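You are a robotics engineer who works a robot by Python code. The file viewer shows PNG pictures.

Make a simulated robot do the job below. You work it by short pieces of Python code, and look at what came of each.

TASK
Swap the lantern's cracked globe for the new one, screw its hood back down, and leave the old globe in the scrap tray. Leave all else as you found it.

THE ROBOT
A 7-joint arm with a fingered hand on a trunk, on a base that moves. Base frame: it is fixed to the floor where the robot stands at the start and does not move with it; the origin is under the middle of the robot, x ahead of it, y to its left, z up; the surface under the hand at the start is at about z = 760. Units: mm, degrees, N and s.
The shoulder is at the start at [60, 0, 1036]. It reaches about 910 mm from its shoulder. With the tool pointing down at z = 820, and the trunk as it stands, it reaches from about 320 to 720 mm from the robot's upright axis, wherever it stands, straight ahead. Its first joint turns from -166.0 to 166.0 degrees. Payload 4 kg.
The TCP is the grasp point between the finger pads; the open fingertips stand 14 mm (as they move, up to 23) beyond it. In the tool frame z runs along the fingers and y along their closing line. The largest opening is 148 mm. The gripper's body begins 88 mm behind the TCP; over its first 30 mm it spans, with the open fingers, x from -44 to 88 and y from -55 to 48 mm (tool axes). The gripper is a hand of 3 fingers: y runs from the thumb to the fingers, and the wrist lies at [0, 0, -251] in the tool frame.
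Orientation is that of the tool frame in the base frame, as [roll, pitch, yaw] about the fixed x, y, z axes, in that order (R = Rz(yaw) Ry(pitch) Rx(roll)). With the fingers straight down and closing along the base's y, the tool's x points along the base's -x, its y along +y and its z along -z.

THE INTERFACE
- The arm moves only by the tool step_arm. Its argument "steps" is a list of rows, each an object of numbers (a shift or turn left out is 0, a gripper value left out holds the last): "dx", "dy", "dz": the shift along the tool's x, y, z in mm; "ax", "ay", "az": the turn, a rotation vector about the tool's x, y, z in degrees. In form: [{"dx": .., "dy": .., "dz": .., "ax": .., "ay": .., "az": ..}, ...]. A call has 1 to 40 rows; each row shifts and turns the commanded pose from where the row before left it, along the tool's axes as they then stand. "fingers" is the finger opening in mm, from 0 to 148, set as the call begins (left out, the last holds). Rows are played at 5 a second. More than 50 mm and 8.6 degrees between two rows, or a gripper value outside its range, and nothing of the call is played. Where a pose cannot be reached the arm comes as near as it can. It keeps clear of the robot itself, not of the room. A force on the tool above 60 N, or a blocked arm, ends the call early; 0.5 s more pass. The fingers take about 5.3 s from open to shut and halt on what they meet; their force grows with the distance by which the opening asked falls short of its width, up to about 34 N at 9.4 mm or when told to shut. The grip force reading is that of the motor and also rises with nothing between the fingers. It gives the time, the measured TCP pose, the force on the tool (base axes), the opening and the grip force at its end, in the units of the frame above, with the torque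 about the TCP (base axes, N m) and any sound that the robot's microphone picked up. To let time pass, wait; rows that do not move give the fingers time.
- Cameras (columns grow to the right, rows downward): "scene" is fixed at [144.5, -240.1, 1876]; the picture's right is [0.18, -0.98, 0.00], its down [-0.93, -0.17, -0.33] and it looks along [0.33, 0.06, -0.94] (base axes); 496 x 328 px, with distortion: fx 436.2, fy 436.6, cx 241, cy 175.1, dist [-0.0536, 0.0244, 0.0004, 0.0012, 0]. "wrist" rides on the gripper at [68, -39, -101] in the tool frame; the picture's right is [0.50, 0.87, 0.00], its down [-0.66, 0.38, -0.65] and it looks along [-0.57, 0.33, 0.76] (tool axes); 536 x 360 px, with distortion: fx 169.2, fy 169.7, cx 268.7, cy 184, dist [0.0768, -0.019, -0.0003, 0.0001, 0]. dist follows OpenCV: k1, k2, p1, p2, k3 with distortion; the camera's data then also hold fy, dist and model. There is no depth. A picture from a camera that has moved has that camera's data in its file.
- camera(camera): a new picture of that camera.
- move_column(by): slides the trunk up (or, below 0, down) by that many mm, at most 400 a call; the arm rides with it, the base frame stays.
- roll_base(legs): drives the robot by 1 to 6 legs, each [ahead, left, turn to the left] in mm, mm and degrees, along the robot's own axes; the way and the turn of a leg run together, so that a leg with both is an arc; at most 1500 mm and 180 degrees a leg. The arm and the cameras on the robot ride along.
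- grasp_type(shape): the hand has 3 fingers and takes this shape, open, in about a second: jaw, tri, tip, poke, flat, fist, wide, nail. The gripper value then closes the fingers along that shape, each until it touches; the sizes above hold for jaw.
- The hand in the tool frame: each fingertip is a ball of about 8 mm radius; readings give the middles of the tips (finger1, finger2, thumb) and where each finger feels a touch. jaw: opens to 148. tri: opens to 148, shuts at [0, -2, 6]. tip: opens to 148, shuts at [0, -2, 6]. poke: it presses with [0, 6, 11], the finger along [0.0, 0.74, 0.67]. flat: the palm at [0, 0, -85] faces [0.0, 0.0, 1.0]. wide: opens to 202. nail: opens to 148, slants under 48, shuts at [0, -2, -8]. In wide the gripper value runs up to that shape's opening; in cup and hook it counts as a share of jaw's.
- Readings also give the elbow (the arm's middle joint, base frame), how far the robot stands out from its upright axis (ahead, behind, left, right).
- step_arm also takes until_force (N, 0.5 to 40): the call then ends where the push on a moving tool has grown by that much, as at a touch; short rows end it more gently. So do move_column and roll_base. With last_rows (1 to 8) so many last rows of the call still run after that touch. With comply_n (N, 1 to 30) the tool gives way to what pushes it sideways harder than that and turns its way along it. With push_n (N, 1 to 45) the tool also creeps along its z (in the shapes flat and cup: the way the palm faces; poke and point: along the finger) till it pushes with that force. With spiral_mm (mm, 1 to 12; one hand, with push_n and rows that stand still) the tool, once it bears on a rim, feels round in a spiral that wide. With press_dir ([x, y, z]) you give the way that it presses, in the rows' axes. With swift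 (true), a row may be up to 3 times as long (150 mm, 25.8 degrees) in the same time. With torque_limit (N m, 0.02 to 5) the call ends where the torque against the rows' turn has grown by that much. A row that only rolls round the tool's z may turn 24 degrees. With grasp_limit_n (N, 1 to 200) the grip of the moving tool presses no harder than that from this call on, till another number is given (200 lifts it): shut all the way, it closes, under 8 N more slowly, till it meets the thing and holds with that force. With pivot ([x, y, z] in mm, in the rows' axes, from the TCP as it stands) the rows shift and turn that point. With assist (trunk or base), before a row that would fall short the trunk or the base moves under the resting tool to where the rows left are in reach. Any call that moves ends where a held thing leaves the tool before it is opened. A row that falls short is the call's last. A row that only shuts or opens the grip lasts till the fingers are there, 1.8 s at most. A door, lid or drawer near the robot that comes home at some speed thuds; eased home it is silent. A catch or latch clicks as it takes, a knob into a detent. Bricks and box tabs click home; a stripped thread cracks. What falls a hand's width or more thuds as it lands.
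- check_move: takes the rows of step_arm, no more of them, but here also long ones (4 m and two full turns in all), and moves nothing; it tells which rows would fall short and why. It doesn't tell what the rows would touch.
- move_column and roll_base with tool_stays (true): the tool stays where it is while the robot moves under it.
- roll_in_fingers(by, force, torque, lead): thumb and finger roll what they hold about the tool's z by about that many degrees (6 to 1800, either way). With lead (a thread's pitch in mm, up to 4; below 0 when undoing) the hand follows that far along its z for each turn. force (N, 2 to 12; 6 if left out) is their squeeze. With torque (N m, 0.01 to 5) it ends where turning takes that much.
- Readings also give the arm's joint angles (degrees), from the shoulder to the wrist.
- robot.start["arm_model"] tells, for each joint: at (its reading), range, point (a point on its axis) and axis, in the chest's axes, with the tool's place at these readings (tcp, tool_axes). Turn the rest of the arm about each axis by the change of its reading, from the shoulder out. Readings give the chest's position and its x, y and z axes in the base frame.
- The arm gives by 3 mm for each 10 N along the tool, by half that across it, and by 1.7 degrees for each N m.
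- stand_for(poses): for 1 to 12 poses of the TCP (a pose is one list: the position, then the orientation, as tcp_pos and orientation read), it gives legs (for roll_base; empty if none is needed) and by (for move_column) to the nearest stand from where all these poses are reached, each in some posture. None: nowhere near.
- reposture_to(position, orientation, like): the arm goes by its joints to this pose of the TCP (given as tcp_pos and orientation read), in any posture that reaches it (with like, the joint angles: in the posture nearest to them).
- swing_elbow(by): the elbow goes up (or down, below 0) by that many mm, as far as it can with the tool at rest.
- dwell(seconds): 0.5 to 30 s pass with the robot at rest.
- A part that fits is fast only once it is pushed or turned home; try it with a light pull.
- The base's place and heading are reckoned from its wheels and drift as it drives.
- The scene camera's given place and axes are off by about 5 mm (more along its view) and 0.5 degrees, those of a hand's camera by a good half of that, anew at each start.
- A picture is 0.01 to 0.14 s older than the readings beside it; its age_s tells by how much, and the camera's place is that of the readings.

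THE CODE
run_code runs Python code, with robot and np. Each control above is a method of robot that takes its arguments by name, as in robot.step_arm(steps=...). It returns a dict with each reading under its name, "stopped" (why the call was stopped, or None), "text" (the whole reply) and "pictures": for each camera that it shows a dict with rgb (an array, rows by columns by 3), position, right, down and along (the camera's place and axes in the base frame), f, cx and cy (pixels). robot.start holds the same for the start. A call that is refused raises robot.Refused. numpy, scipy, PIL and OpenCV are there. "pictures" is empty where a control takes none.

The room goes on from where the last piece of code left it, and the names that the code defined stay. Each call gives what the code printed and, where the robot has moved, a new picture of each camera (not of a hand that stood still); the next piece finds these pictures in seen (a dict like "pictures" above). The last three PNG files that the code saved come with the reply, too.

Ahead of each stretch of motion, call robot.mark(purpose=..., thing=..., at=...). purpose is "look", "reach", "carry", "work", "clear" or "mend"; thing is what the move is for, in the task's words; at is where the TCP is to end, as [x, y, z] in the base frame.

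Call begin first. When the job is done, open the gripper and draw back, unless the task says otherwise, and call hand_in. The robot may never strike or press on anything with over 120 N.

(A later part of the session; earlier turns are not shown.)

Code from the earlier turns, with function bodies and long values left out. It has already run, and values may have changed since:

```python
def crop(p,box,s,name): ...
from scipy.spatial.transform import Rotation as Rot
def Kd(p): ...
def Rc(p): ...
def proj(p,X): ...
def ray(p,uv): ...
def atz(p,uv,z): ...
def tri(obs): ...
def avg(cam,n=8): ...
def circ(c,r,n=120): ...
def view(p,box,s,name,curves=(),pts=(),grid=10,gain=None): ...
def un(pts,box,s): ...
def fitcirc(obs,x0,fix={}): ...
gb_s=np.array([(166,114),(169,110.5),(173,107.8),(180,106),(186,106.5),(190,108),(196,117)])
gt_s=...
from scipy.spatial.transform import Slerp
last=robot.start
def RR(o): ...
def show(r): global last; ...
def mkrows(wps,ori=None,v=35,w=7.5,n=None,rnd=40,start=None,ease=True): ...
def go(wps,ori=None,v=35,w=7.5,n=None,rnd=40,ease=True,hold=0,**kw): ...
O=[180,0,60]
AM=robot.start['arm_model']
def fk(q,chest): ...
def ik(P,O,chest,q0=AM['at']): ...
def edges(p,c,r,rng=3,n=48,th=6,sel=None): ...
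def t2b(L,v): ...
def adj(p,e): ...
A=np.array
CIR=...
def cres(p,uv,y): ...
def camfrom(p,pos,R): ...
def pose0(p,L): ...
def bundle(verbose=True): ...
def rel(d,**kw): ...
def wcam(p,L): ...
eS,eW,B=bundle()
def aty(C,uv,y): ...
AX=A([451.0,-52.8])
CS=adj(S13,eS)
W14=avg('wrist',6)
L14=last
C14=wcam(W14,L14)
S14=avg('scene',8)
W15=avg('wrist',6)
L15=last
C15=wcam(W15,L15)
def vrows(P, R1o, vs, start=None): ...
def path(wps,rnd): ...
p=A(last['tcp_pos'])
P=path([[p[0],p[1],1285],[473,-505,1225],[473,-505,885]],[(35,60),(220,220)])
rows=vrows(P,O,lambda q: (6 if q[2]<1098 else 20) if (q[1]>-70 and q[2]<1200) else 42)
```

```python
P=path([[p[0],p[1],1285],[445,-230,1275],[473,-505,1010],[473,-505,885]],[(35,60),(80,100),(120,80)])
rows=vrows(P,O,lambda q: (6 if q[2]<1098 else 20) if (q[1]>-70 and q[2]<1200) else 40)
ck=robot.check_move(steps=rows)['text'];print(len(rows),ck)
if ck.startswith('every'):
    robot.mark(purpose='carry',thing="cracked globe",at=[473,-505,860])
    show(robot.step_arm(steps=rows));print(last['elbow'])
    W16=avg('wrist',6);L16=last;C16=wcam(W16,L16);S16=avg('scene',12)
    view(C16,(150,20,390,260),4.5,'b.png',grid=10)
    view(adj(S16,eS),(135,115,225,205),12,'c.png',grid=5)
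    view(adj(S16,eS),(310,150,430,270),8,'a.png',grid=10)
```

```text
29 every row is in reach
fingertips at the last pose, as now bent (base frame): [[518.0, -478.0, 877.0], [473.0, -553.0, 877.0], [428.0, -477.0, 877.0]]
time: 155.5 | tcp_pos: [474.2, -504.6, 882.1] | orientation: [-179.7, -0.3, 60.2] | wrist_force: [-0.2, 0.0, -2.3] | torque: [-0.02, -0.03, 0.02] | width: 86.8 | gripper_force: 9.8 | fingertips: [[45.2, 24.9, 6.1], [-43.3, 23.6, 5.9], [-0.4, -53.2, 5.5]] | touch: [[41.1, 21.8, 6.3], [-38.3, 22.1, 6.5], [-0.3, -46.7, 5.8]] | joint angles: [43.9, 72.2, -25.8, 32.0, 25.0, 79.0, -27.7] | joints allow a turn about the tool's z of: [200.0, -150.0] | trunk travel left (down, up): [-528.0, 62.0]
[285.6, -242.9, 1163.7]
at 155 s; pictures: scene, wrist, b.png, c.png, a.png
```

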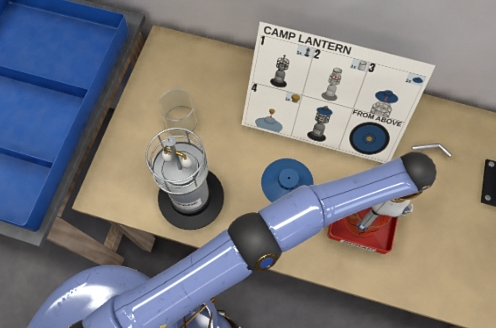

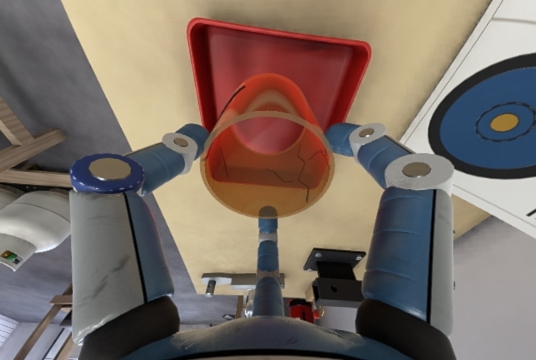

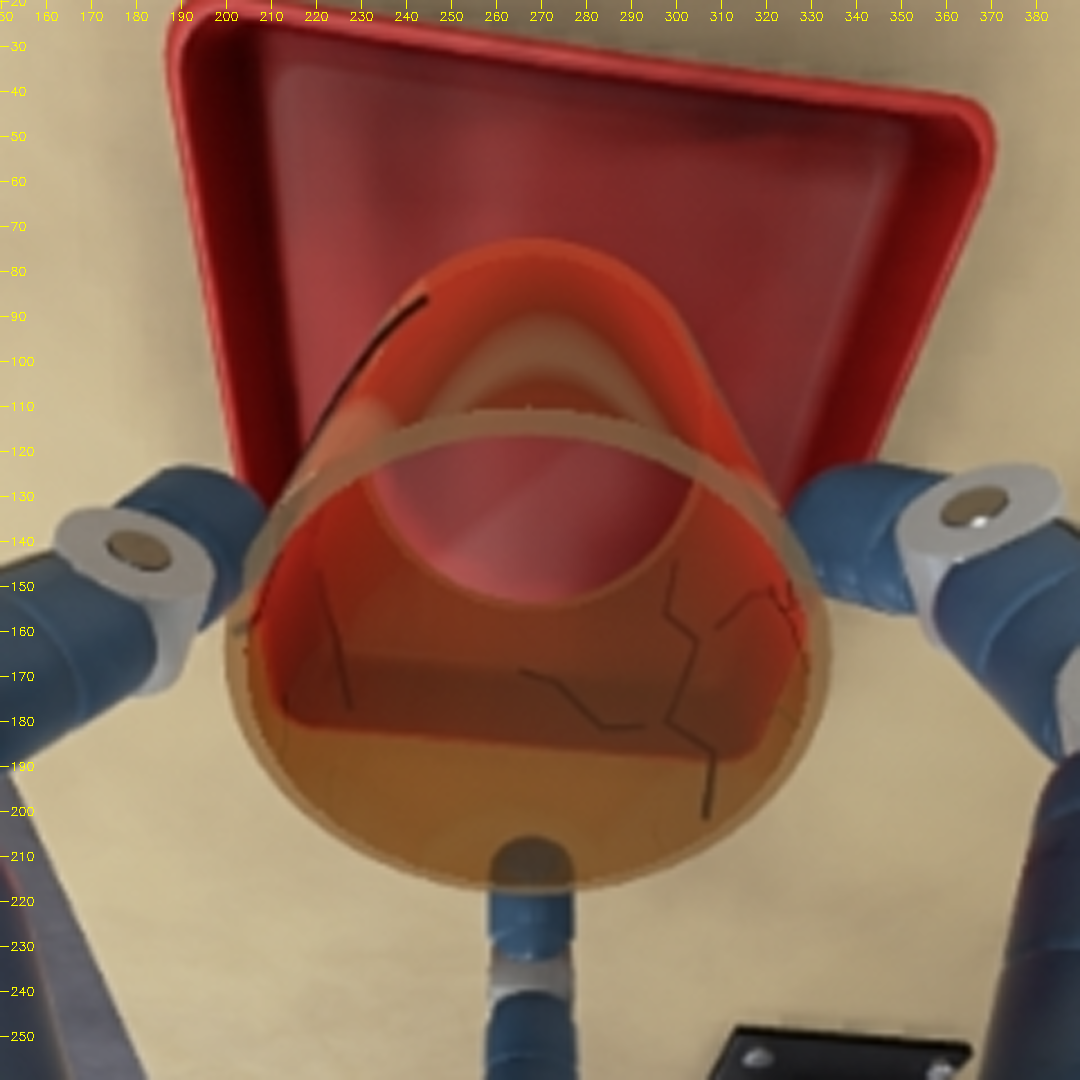

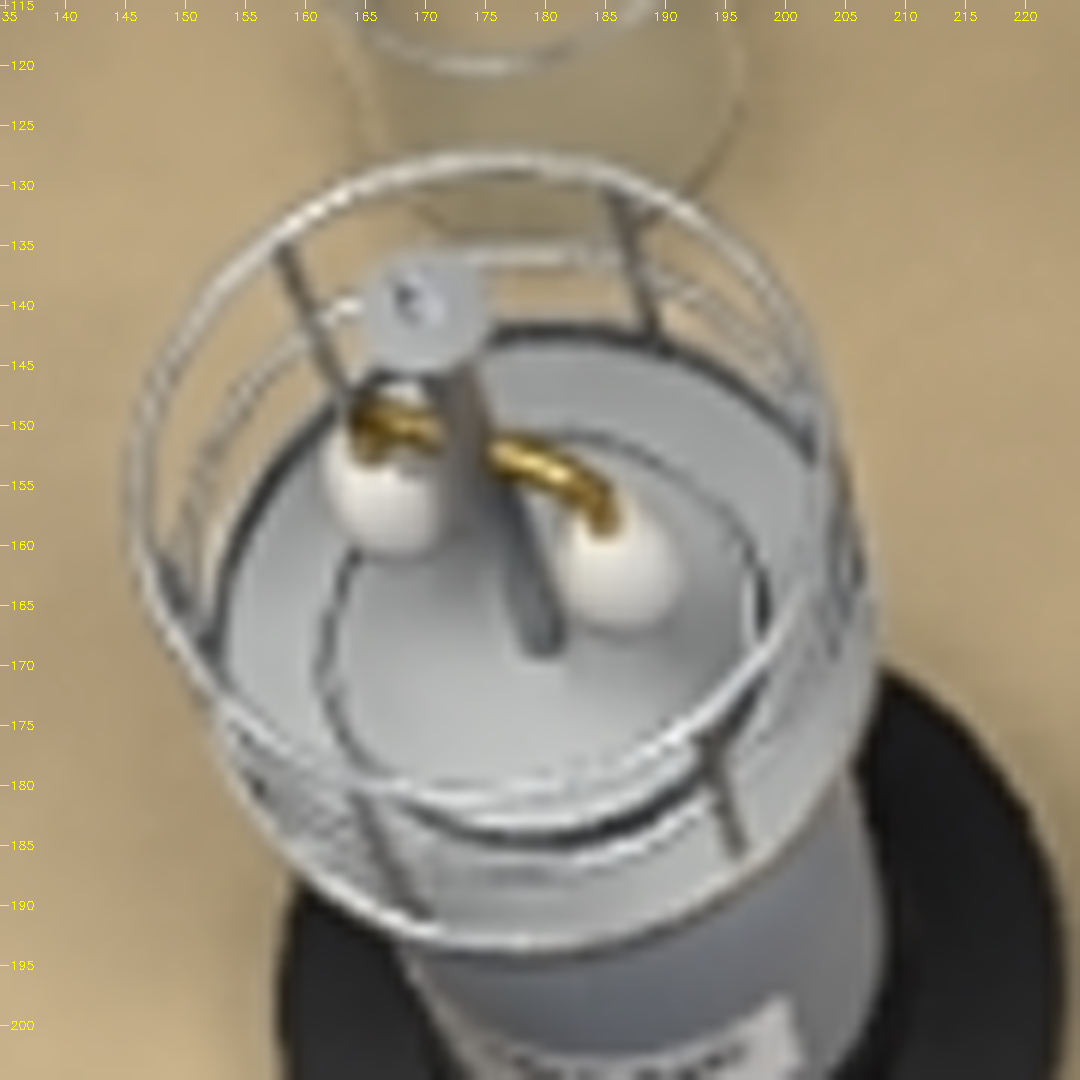

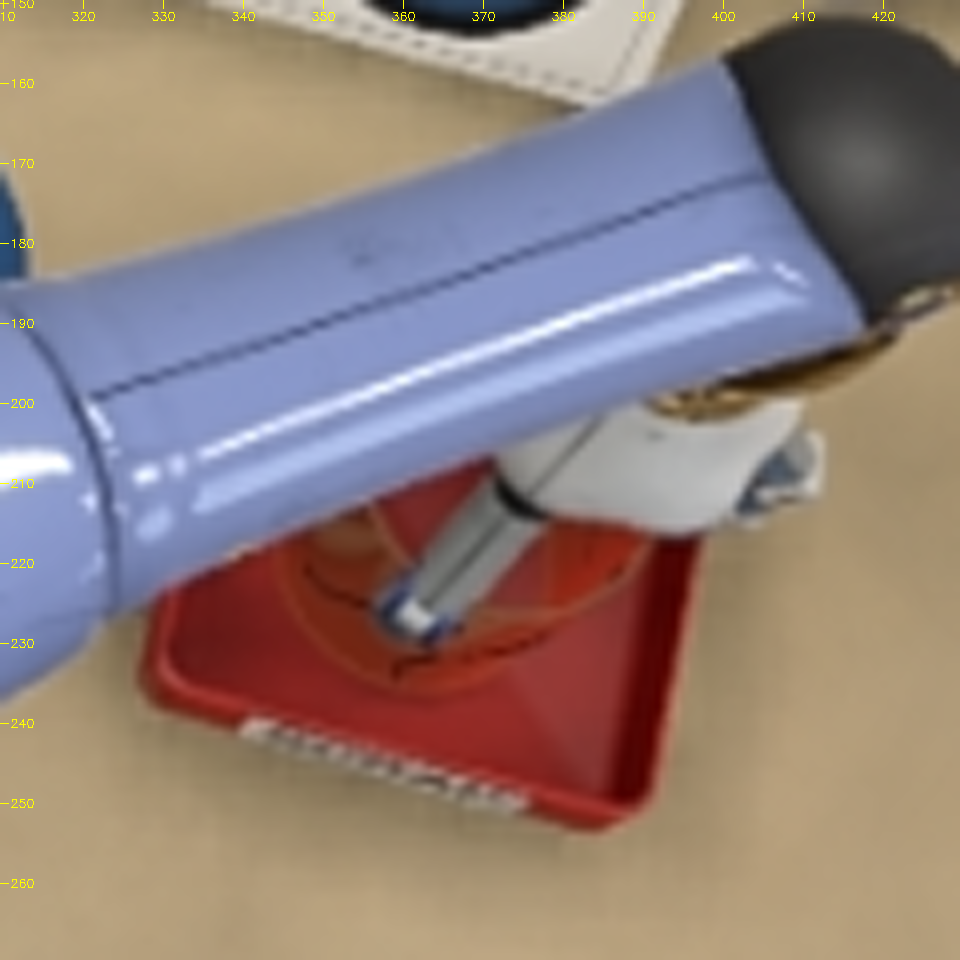

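```python
tp=pose0(W16,L16)[0]
ot=fitcirc([(C16,A([(268,110.5),(240,115),(215,130),(200,163),(206,186),(225,206),(250,216),(290,215.5),(315,202),(330,183),(334.5,165),(325,136),(300,117)]))],[474,-505,886,46],{3:46});print(ot,tp)
ob=fitcirc([(C16,A([(269,72.8),(255,75.5),(283,76),(294,84),(268,155),(250,150.5),(286,151)]))],[474,-505,786,46],{3:46});print(ob)
rows=[{'dz':d} for d in [4,5,4,3,2]+[1.2]*12]
show(robot.step_arm(steps=rows,until_force=3))
W17=avg('wrist',3);L17=last
```

```text
(array([ 473.7, -502.8,  885.5,   46. ]), np.float64(0.35)) [ 474.05669702 -504.10770195  882.07047642]
(array([ 473.4, -501.8,  778.8,   46. ]), np.float64(0.28))
time: 157.3 | tcp_pos: [474.4, -504.9, 865.4] | orientation: [-179.7, -0.2, 60.2] | wrist_force: [-0.3, 0.4, -1.3] | torque: [-0.06, 0.03, -0.01] | width: 86.8 | gripper_force: 9.7 | fingertips: [[45.2, 24.9, 6.1], [-43.3, 23.6, 5.9], [-0.4, -53.2, 5.5]] | touch: [[41.2, 22.0, 5.5], [-38.2, 21.8, 6.0], [0.5, -46.6, 6.0]] | joint angles: [43.9, 73.5, -25.5, 32.4, 25.0, 77.3, -27.7] | joints allow a turn about the tool's z of: [200.0, -150.0] | trunk travel left (down, up): [-528.0, 62.0] | stopped in row 7: the force on the tool changed by as much as was asked; the commanded pose now lies on the row's line, as far along as the tool got
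at 157 s; pictures: scene, wrist
```

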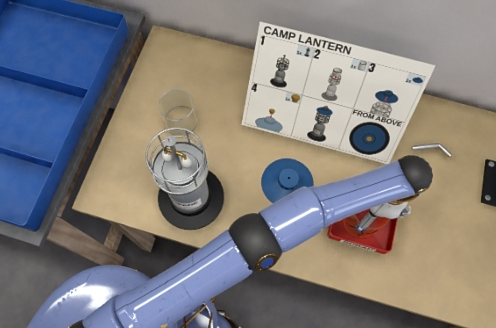

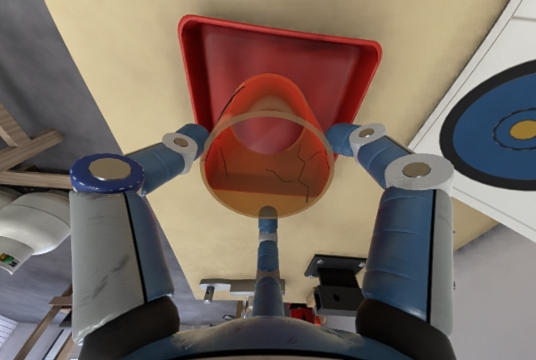

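```python
def fkpts(q,chest):
    Rm=np.eye(3);t=np.zeros(3);o=[]
    for i in range(7):
        a=A(AM['axis'][i]);a=a/np.linalg.norm(a);p=A(AM['point'][i]);o.append(Rm@p+t+chest)
        Ri=Rot.from_rotvec(a*np.radians(q[i]-AM['at'][i])).as_matrix();t=t+Rm@(p-Ri@p);Rm=Rm@Ri
    return A(o+[Rm@A(AM['tcp'])+t+chest])
LANT=np.r_[circ([451,-53,1066],60,24),circ([451,-53,985],62,24),circ([451,-53,900],50,24),[[451,-53,1143]]]
def clear(Pt,O_,q0):
    ch=A(last['chest position']);q,_=ik(A(Pt,float),O_,ch,q0);J=fkpts(q,ch)
    arm=np.concatenate([np.linspace(J[i],J[i+1],20) for i in range(1,6)])
    hand=A(Pt)+RR(O_).apply([[60,35,6],[-60,35,6],[0,-70,6],[68,40,-40],[-68,40,-40],[0,-80,-40],[88,-55,-101]])
    d=lambda X:np.linalg.norm(X[:,None]-LANT[None],axis=2).min().round()
    return q,_,d(arm),d(hand)
p=A(last['tcp_pos'])
P=path([[p[0],p[1],980],[625,-200,1085],[664,25,1050],[664,25,915]],[(80,100),(100,100),(90,90)])
for Pt in list(P[::6])+[[664,25,915],[664,25,860]]: print(np.round(Pt),*clear(Pt,O,last['joint angles']))
rows=vrows(P,O,lambda q:42);print(len(rows),robot.check_move(steps=rows)['text'])
CS=adj(S16,eS)
gt2=np.r_[gt_s,[(174,120),(167,118.3),(182,118.7)]];gb2=np.r_[gb_s,[(196.3,122),(193,130),(169,132),(164.5,124)]]
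print(fitcirc([(CS,gb2)],[665,25,760,45],{2:761}),fitcirc([(CS,gt2)],[665,25,860,45],{2:864}))
```

```text
[ 474. -505.  865.] [ 44.  73. -26.  33.  25.  77. -28.] 0.0 208.0 288.0
[ 477. -499.  939.] [ 44.  69. -26.  29.  24.  85. -26.] 0.0 217.0 285.0
[ 489. -476.  976.] [ 41.  64. -26.  32.  23.  87. -24.] 0.0 220.0 262.0
[ 508. -436. 1003.] [ 36.  58. -26.  40.  21.  86. -22.] 0.0 223.0 228.0
[ 595. -258. 1064.] [ 15.  48. -26.  47.  19.  88.  -4.] 0.0 195.0 127.0
[ 617. -202. 1073.] [ 10.  48. -26.  46.  19.  89.   2.] 0.0 186.0 95.0
[ 634. -143. 1074.] [  4.  47. -26.  46.  19.  89.   8.] 0.0 187.0 75.0
[ 650.  -54. 1062.] [ -5.  48. -26.  48.  19.  87.  17.] 0.0 183.0 84.0
[ 658.  -10. 1043.] [-10.  49. -26.  49.  19.  85.  21.] 0.0 186.0 102.0
[ 662.   16. 1009.] [-13.  51. -26.  52.  20.  81.  23.] 0.0 177.0 121.0
[664.  25. 960.] [-14.  53. -26.  56.  21.  74.  22.] 0.0 162.0 126.0
[664  25 915] [-15.  56. -26.  60.  23.  69.  21.] 0.0 146.0 128.0
[664  25 860] [-15.  61. -26.  61.  25.  63.  20.] 0.0 130.0 137.0
24 every row is in reach
fingertips at the last pose, as now bent (base frame): [[710.0, 51.0, 908.0], [665.0, -24.0, 908.0], [620.0, 52.0, 908.0]]
(array([666.6,  26.6, 761. ,  46.6]), np.float64(0.22)) (array([663.5,  24.7, 864. ,  46.1]), np.float64(0.23))
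at 157 s; pictures: scene, wrist
```

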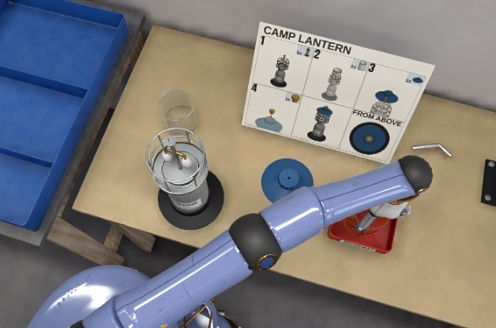

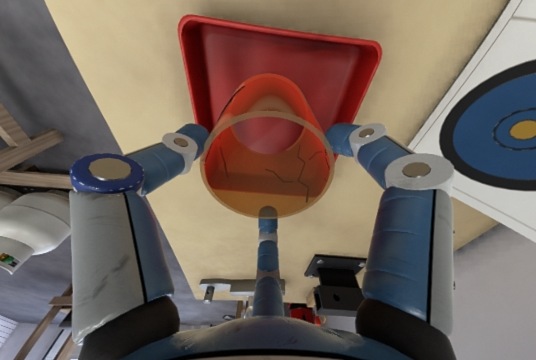

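```python
robot.mark(purpose='clear',thing="cracked globe",at=[474,-505,900])
show(robot.step_arm(steps=[{'dz':0}],fingers=108))
p=A(last['tcp_pos'])
P=path([[p[0],p[1],980],[625,-200,1085],[664,24,1050],[664,24,900]],[(80,100),(100,100),(90,90)])
robot.mark(purpose='reach',thing="new globe",at=[664,25,858])
show(robot.step_arm(steps=vrows(P,O,lambda q:42)));print(last['elbow'])
W18=avg('wrist',6);L18=last;C18=wcam(W18,L18);S18=avg('scene',6)
view(C18,(180,35,360,215),6.5,'b.png',grid=10,curves=[circ([665,25.5,z],r,60) for z,r in((862,46),(761,46))])
view(adj(S18,eS),(310,150,430,270),7,'a.png',grid=10)
```

```text
time: 158.8 | tcp_pos: [474.6, -504.9, 865.1] | orientation: [-179.7, -0.3, 60.2] | wrist_force: [0.2, -0.3, 0.3] | mean force: [-0.15, 0.26, -0.12] | torque: [0.0, 0.03, 0.0] | width: 107.8 | gripper_force: 0.1 | fingertips: [[53.9, 31.1, 5.8], [-53.4, 30.6, 6.0], [0.3, -62.8, 6.3]] | joint angles: [44.0, 73.7, -25.4, 32.2, 25.1, 77.4, -27.7] | joints allow a turn about the tool's z of: [200.0, -150.0] | trunk travel left (down, up): [-528.0, 62.0]
time: 164.0 | tcp_pos: [666.7, 24.9, 899.1] | orientation: [-180.0, -0.1, 59.7] | wrist_force: [-0.5, -0.1, 1.0] | torque: [0.01, -0.01, -0.02] | width: 108.0 | gripper_force: 0.1 | fingertips: [[53.9, 31.1, 5.8], [-53.4, 30.6, 6.0], [0.3, -62.8, 6.3]] | joint angles: [-13.3, 57.2, -22.8, 59.9, 20.9, 66.5, 22.0] | joints allow a turn about the tool's z of: [160.0, -220.0] | trunk travel left (down, up): [-528.0, 62.0]
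[355.1, 54.9, 1247.6]
at 164 s; pictures: scene, wrist, b.png, a.png
```

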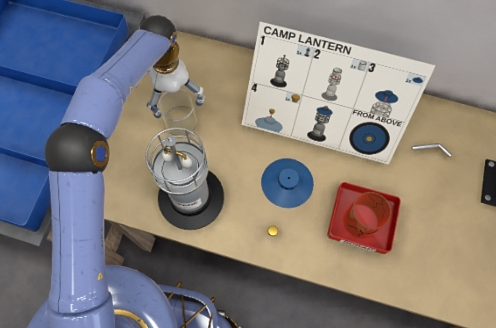

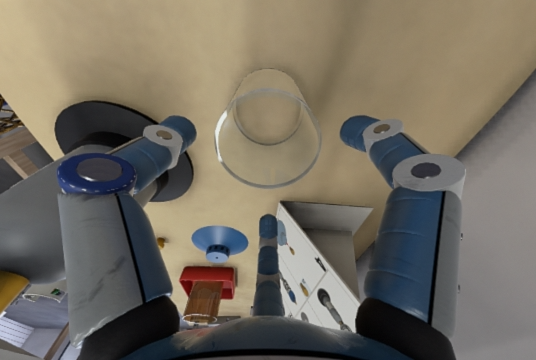

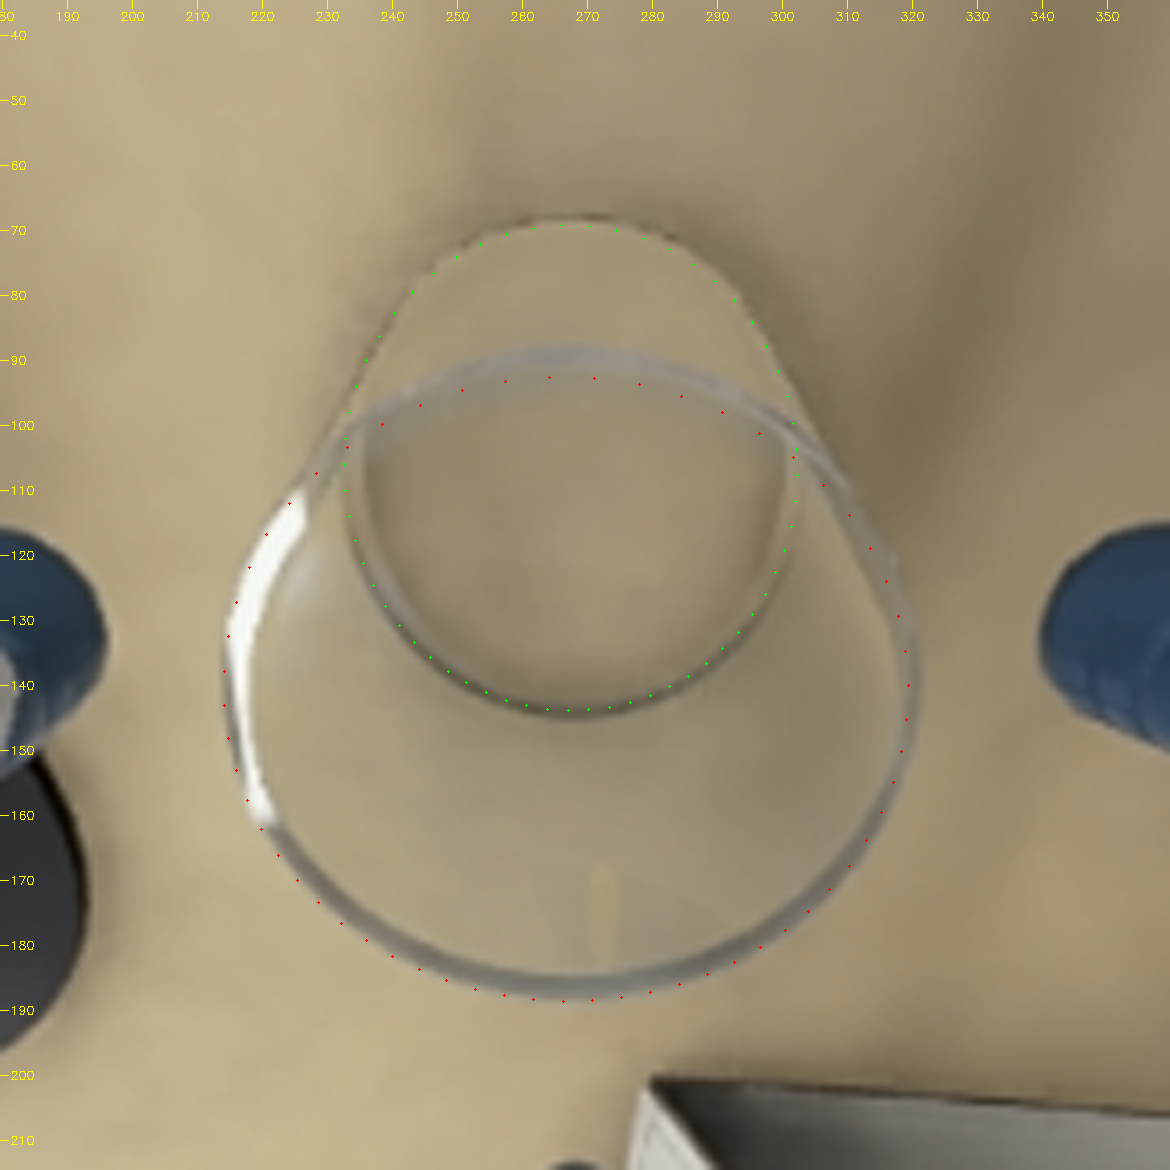

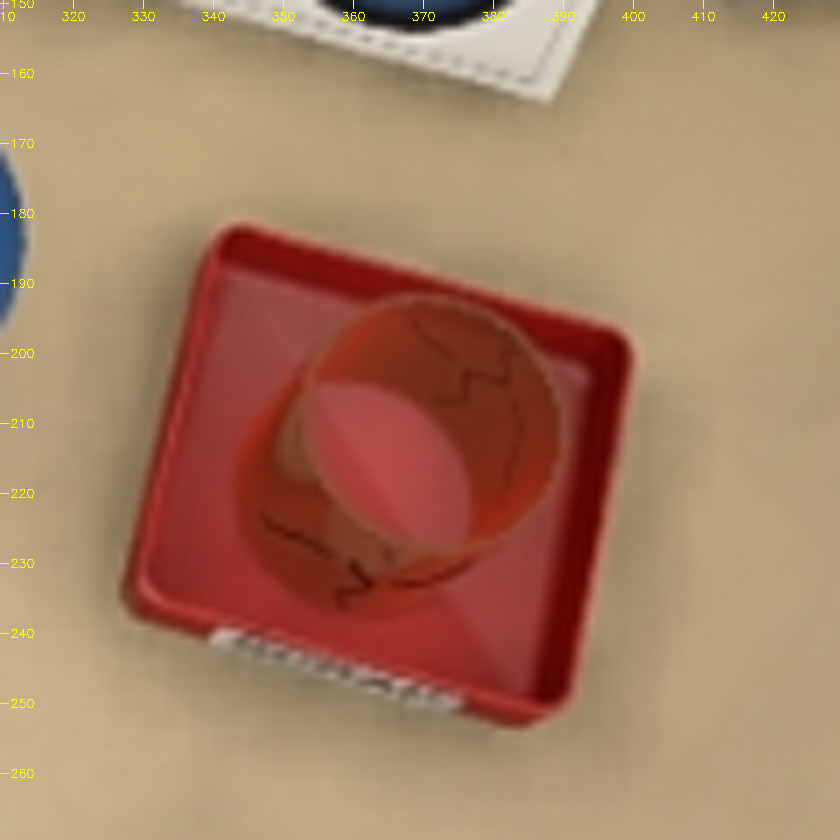

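```python
tp=pose0(W18,L18)[0]
nb=fitcirc([(C18,A([(268,67.7),(252,71.5),(283,70.8),(238,85),(268,145.3),(250,141),(237,128),(288,139.5),(299,126),(232,110),(303.5,108)]))],[665,25,760,46],{2:760});print(nb,tp)
ntp=A([(267,87.3),(246,93),(290,92.5),(224,110),(214.3,138),(218,158),(230,174),(248,185.3),(268,188.5),(290,184),(306,173.5),(317,157),(321.3,138),(316,118)])
print(fitcirc([(C18,ntp)],[665,25,860,46],{1:nb[0][1]}),fitcirc([(C18,ntp)],[665,25,860,46],{3:nb[0][3]}))
print('old with same radius',fitcirc([(C16,A([(268,110.5),(240,115),(215,130),(200,163),(206,186),(225,206),(250,216),(290,215.5),(315,202),(330,183),(334.5,165),(325,136),(300,117)]))],[474,-505,886,46],{3:nb[0][3]}),fitcirc([(C16,A([(269,72.8),(255,75.5),(283,76),(294,84),(268,155),(250,150.5),(286,151)]))],[474,-505,786,46],{3:nb[0][3]}))
```

```text
(array([665.5,  24.4, 760. ,  48.2]), np.float64(0.41)) [666.20627809  25.10672707 898.84073575]
(array([665.8,  24.4, 857.3,  48.4]), np.float64(0.62)) (array([665.8,  24.8, 857.9,  48.2]), np.float64(0.62))
old with same radius (array([ 473.7, -506.4,  880.9,   48.2]), np.float64(0.35)) (array([ 473.3, -505.3,  769.2,   48.2]), np.float64(0.28))
at 164 s; pictures: none, as the robot has not moved
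```

```python
CS=adj(S18,eS)
ot_s=A([(352.3,208),(358,197),(371,191.3),(384,196.5),(390.3,211),(384.5,224),(372,229.5),(358,222.5)])
ot_w=A([(268,110.5),(240,115),(215,130),(200,163),(206,186),(225,206),(250,216),(290,215.5),(315,202),(330,183),(334.5,165),(325,136),(300,117)])
C17=wcam(W17,L17)
print('old top',fitcirc([(CS,ot_s),(C17,ot_w)],[474,-505,866,46]))
print('old bottom',fitcirc([(CS,A([(343,220),(347.5,232),(360,238),(345,211),(369,236.5)])),(C17,A([(269,72.8),(255,75.5),(283,76),(294,84),(268,155),(250,150.5),(286,151)]))],[474,-505,766,46]))
nt_mid=A([(267,89),(246,94.5),(290,94),(225.5,111),(216,138),(219.5,158),(231,173),(248.5,184),(268,186.5),(289.5,182.6),(305,172.5),(315.7,156.5),(319.8,138),(314.6,118.5)])
print('new top mid',fitcirc([(CS,gt2),(C18,nt_mid)]+[(B['C'][k],v) for k,v in CIR['gt'][1].items() if k!='S0'],[665,25,860,46]))
view(C18,(170,255,250,335),12,'a.png',grid=5,curves=[circ([474,-504,z],r,40) for z,r in((868,46),)])
view(C17,(190,60,350,225),7,'b.png',grid=10,gain=1.8)
```

```text
old top (array([ 474. , -504.9,  866.8,   46.9]), np.float64(0.82))
old bottom (array([ 473.7, -506.1,  752.9,   48.1]), np.float64(0.41))
new top mid (array([665.9,  25.8, 858.7,  46.4]), np.float64(0.36))
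at 164 s; pictures: a.png, b.png
```

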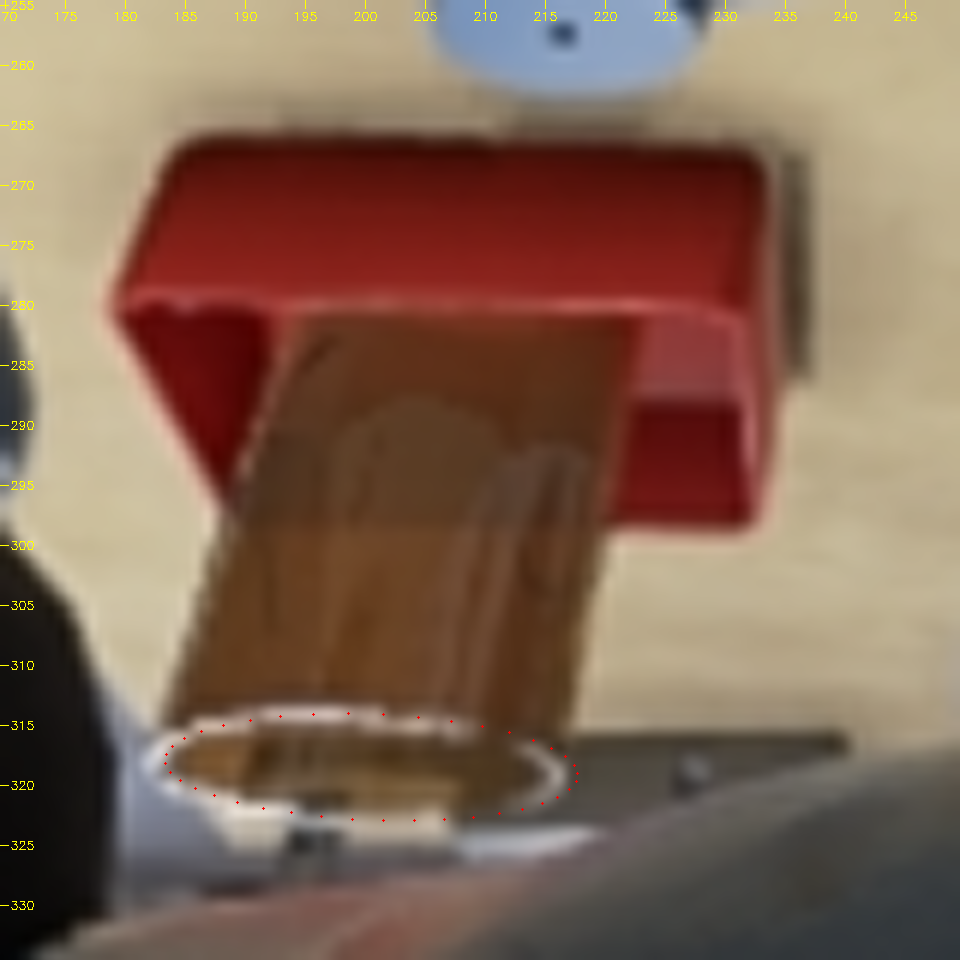

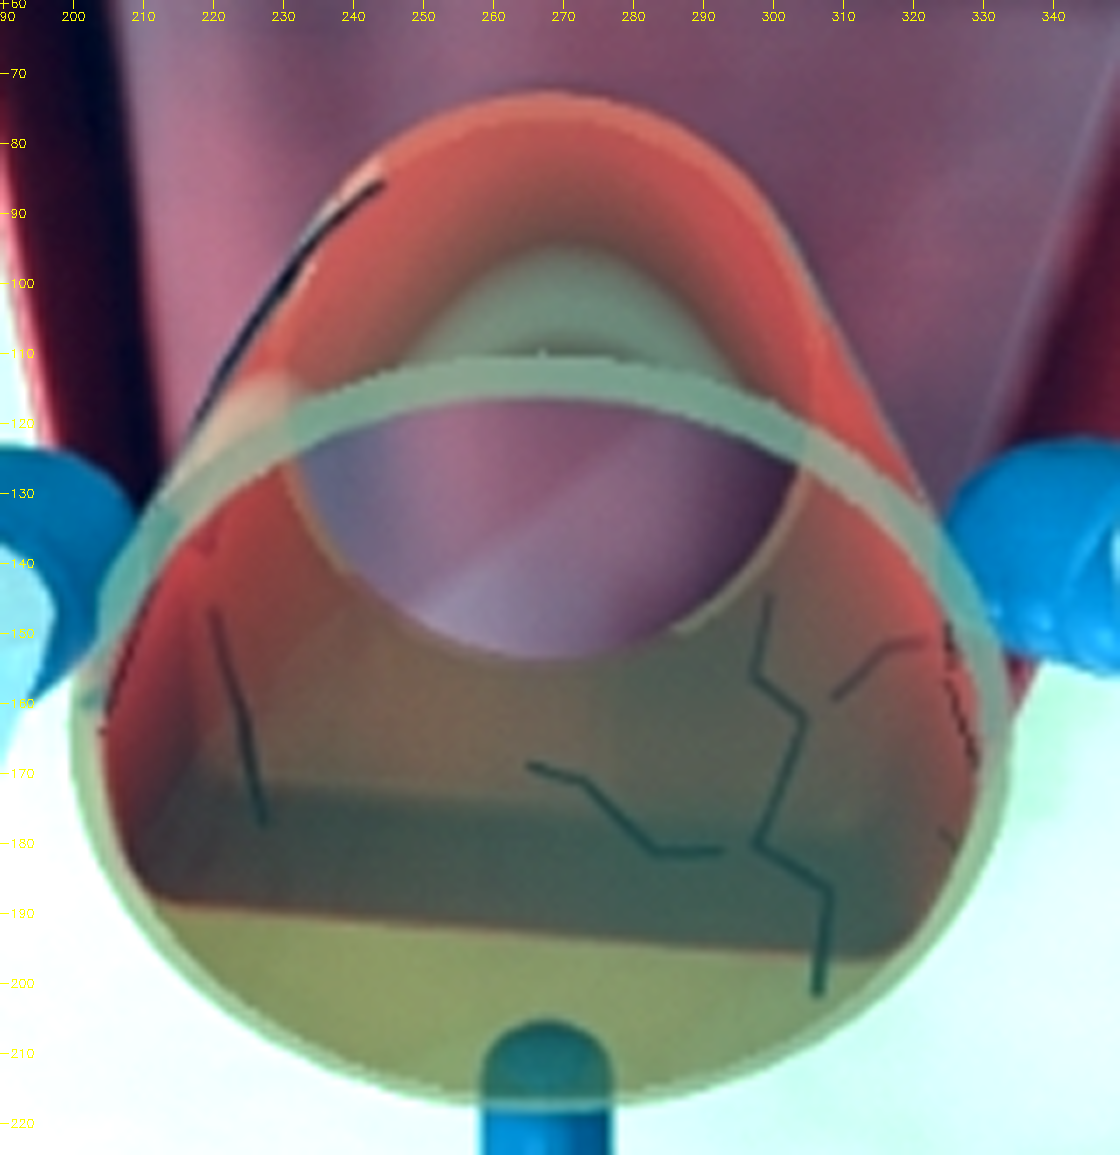

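```python
p=A(last['tcp_pos'])
go([[p[0]-.5,p[1]-.3,858]],O,v=14)
W19=avg('wrist',4);L19=last;C19=wcam(W19,L19)
view(C19,(170,55,370,235),6,'b.png',grid=10,curves=[circ([665.7,25,z],r,60) for z,r in((858.5,48),(760,48))]);print(pose0(W19,L19)[0])
```

```text
time: 165.4 | tcp_pos: [665.5, 25.0, 858.1] | orientation: [179.8, 0.3, 59.8] | wrist_force: [-0.5, 0.1, -0.1] | torque: [-0.01, -0.03, 0.0] | width: 108.0 | gripper_force: 0.1 | fingertips: [[53.9, 31.1, 5.8], [-53.4, 30.6, 6.0], [0.3, -62.8, 6.3]] | joint angles: [-14.2, 61.0, -24.2, 60.7, 23.4, 62.5, 20.8] | joints allow a turn about the tool's z of: [160.0, -220.0] | trunk travel left (down, up): [-528.0, 62.0]
[665.59998005  24.61389006 857.84761303]
at 165 s; pictures: scene, wrist, b.png
```

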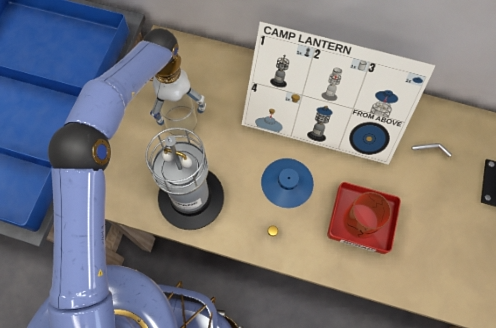

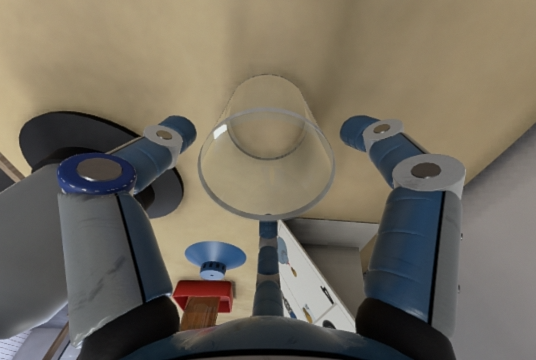

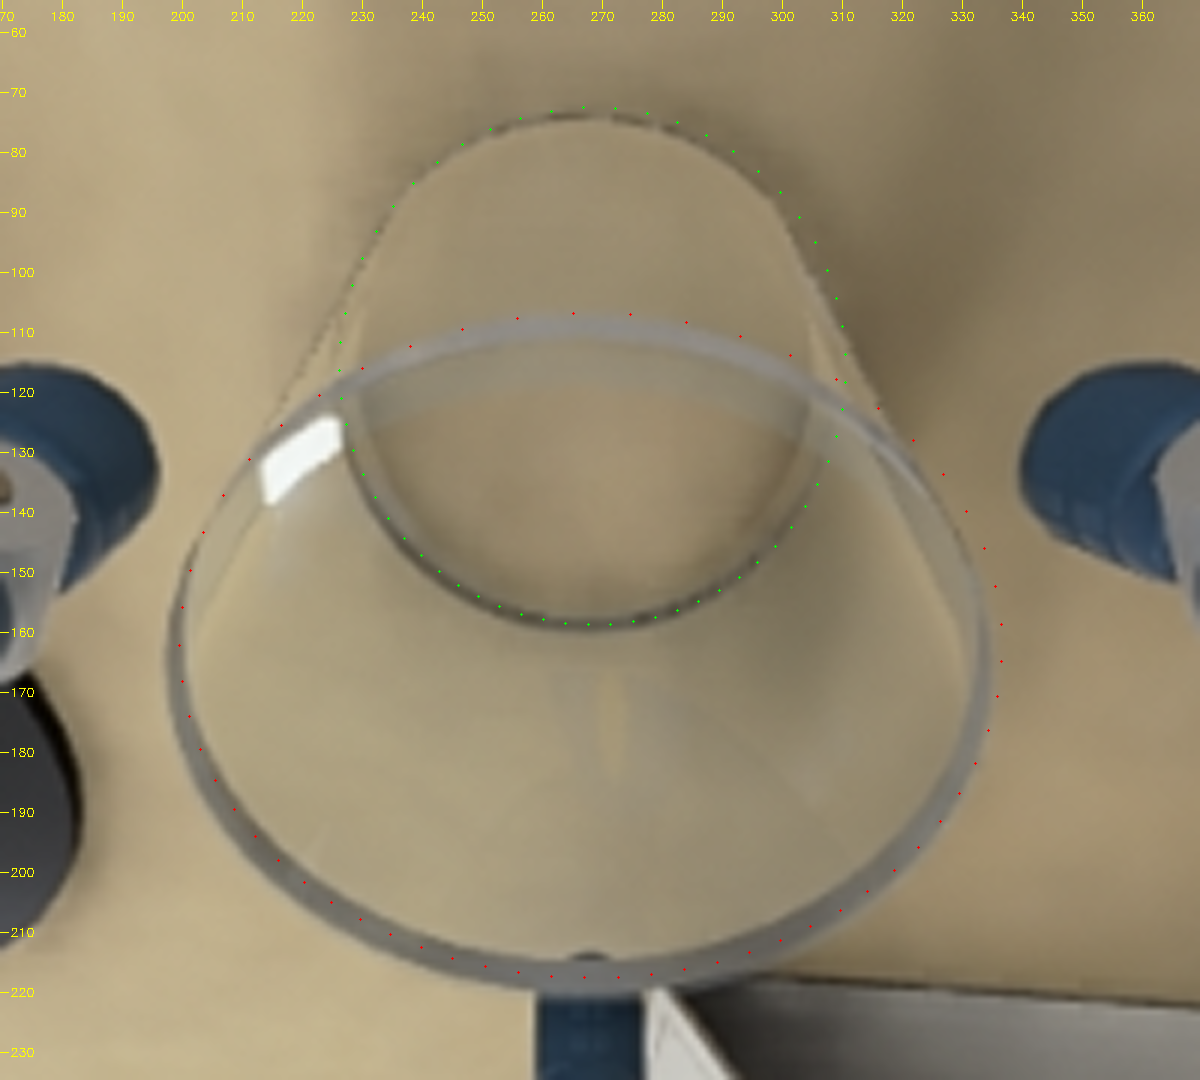

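```python
rel([-.8,0,0],n=1,hold=4,fingers=0,grasp_limit_n=12)
W20=avg('wrist',4);L20=last;C20=wcam(W20,L20)
view(C20,(170,55,370,235),5,'b.png',grid=10)
p=A(last['tcp_pos'])
P=path([[p[0],p[1],1000],[540,25,1290],[451,-53,1295],[451,-53,1255]],[(100,100),(80,45),(40,30)])
rows=vrows(P,O,lambda q:36 if q[2]<1200 else 26);print(len(rows),robot.check_move(steps=rows)['text'])
for Pt in P[::4]: print(np.round(Pt),round(np.linalg.norm(Pt[:2]-AX)),round(Pt[2]-99),*clear(Pt,O,last['joint angles']))
```

```text
time: 167.8 | tcp_pos: [663.8, 24.8, 857.4] | orientation: [179.8, 0.3, 59.8] | wrist_force: [-0.2, -0.8, -0.2] | mean force: [-0.51, -0.03, 0.31] | torque: [0.0, 0.02, -0.01] | width: 86.0 | gripper_force: 12.2 | fingertips: [[45.0, 26.0, 5.9], [-43.5, 25.4, 6.2], [0.1, -52.6, 6.3]] | touch: [[39.8, 23.2, 6.9], [-37.9, 21.6, 6.3], [0.6, -47.0, 6.2]] | joint angles: [-14.3, 60.7, -24.1, 61.5, 23.4, 62.1, 20.7] | joints allow a turn about the tool's z of: [170.0, -220.0] | trunk travel left (down, up): [-528.0, 62.0]
23 every row is in reach
fingertips at the last pose, as now bent (base frame): [[496.0, -30.0, 1248.0], [452.0, -105.0, 1248.0], [406.0, -30.0, 1248.0]]
[664.  25. 857.] 227 758 [-14.  60. -24.  62.  24.  62.  20.] 0.0 127.0 136.0
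[663.  25. 931.] 226 832 [-14.  54. -24.  60.  21.  70.  22.] 0.0 150.0 124.0
[658.  25. 973.] 222 874 [-14.  51. -24.  58.  19.  74.  23.] 0.0 168.0 123.0
[ 651.   25. 1013.] 214 914 [-14.  48. -24.  57.  18.  78.  24.] 0.0 185.0 117.0
[ 639.   25. 1053.] 204 954 [-14.  44. -24.  57.  17.  82.  24.] 0.0 205.0 111.0
[ 625.   25. 1092.] 190 993 [-15.  40. -24.  56.  15.  86.  25.] 0.0 233.0 102.0
[ 561.   24. 1238.] 135 1139 [-14.  31. -24.  45.  13. 106.  27.] 0.0 297.0 142.0
[ 548.   21. 1261.] 122 1162 [-14.  30. -24.  42.  13. 110.  27.] 0.0 299.0 148.0
[ 534.   15. 1278.] 107 1179 [-13.  28. -24.  42.  12. 112.  26.] 0.0 304.0 153.0
[ 520.    7. 1288.] 91 1189 [-13.  26. -24.  44.  11. 112.  25.] 0.0 310.0 156.0
[ 506.   -5. 1292.] 73 1193 [-13.  22. -24.  48.  10. 111.  24.] 0.0 319.0 155.0
[ 472.  -34. 1293.] 28 1194 [-12.  15. -24.  59.   6. 108.  21.] 0.0 328.0 154.0
[ 463.  -42. 1290.] 16 1191 [-12.  12. -24.  62.   5. 106.  20.] 0.0 332.0 154.0
[ 456.  -48. 1285.] 7 1186 [-12.  11. -24.  65.   5. 105.  19.] 0.0 323.0 150.0
[ 452.  -52. 1276.] 2 1177 [-12.   9. -24.  69.   4. 103.  19.] 0.0 314.0 144.0
[ 451.  -53. 1265.] 0 1166 [-13.   8. -24.  72.   3. 100.  19.] 0.0 305.0 135.0
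at 168 s; pictures: scene, wrist, b.png
```

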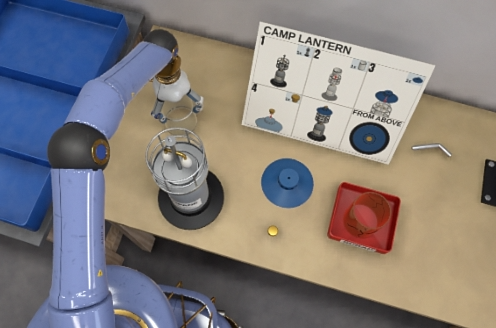

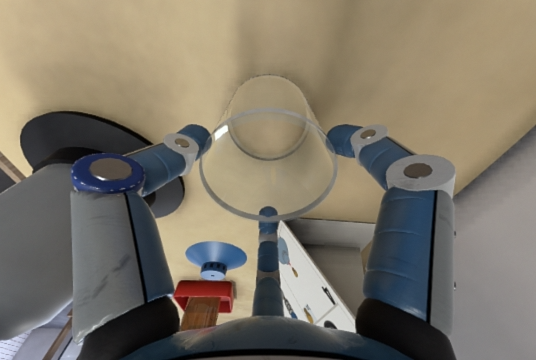

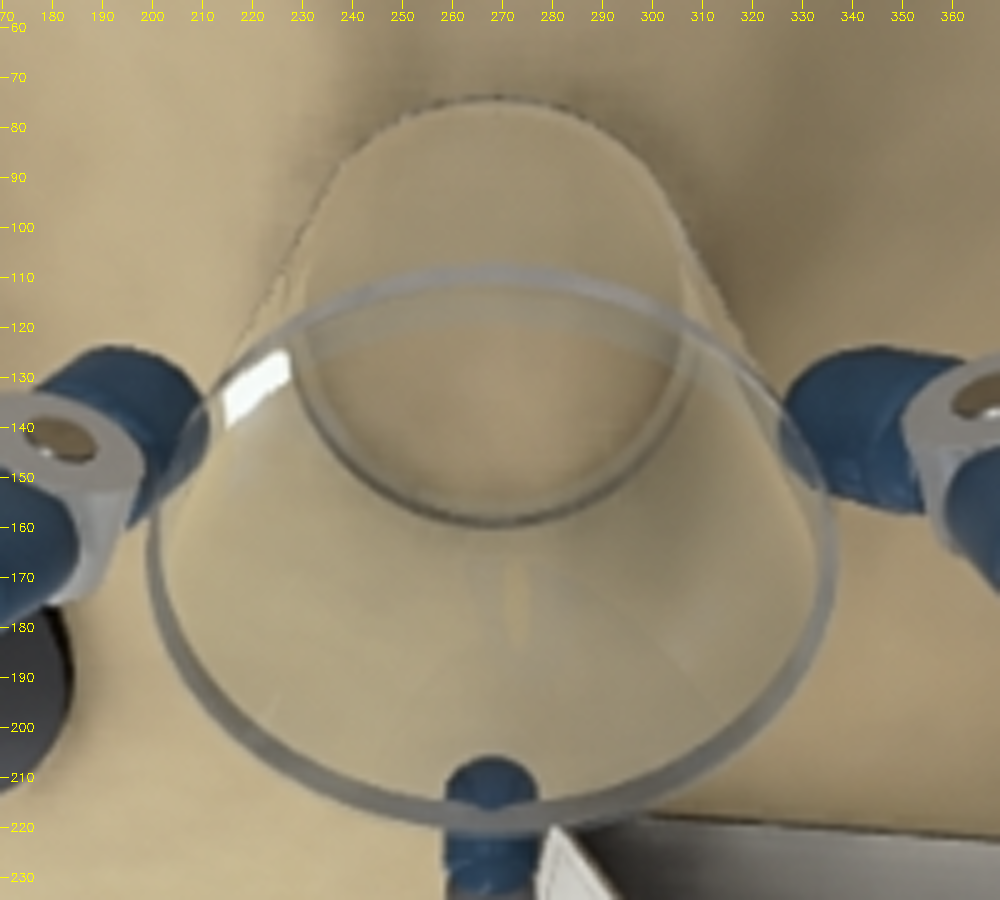

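```python
robot.mark(purpose='carry',thing="new globe",at=[451,-53,1081])
P=path([[p[0],p[1],1000],[540,20,1278],[451,-53,1282],[451,-53,1208]],[(100,100),(80,45),(35,35)])
rows=vrows(P,O,lambda q:36 if q[2]<1200 else 26)
show(robot.step_arm(steps=rows))
W21=avg('wrist',6);L21=last;C21=wcam(W21,L21);S21=avg('scene',10);CS=adj(S21,eS)
tp=pose0(W21,L21)[0];print(tp)
view(C21,(190,30,350,190),7,'b.png',grid=10,curves=[circ([451,-52.8,z],r,60) for z,r in((1064.6,58),(1130,11))]+[circ(tp-[0,0,98],47.5,50)])
view(CS,(130,95,220,200),10,'a.png',grid=10,curves=[circ([451,-52.8,tp[2]-98],47,40)])
```

```text
time: 172.8 | tcp_pos: [452.2, -56.7, 1207.0] | orientation: [180.0, -0.1, 60.4] | wrist_force: [0.0, 0.4, -1.1] | torque: [0.04, 0.02, -0.01] | width: 86.1 | gripper_force: 11.3 | fingertips: [[44.8, 27.3, 6.2], [-43.5, 25.4, 6.2], [0.1, -52.6, 6.3]] | touch: [[40.1, 23.2, 5.3], [-38.8, 21.9, 5.7], [-0.7, -47.2, 5.8]] | joint angles: [-17.1, 6.7, -28.5, 84.5, 3.3, 89.5, 18.4] | joints allow a turn about the tool's z of: [190.0, -190.0] | trunk travel left (down, up): [-528.0, 62.0]
[ 451.83511306  -55.44210377 1207.49073575]
at 173 s; pictures: scene, wrist, b.png, a.png
```

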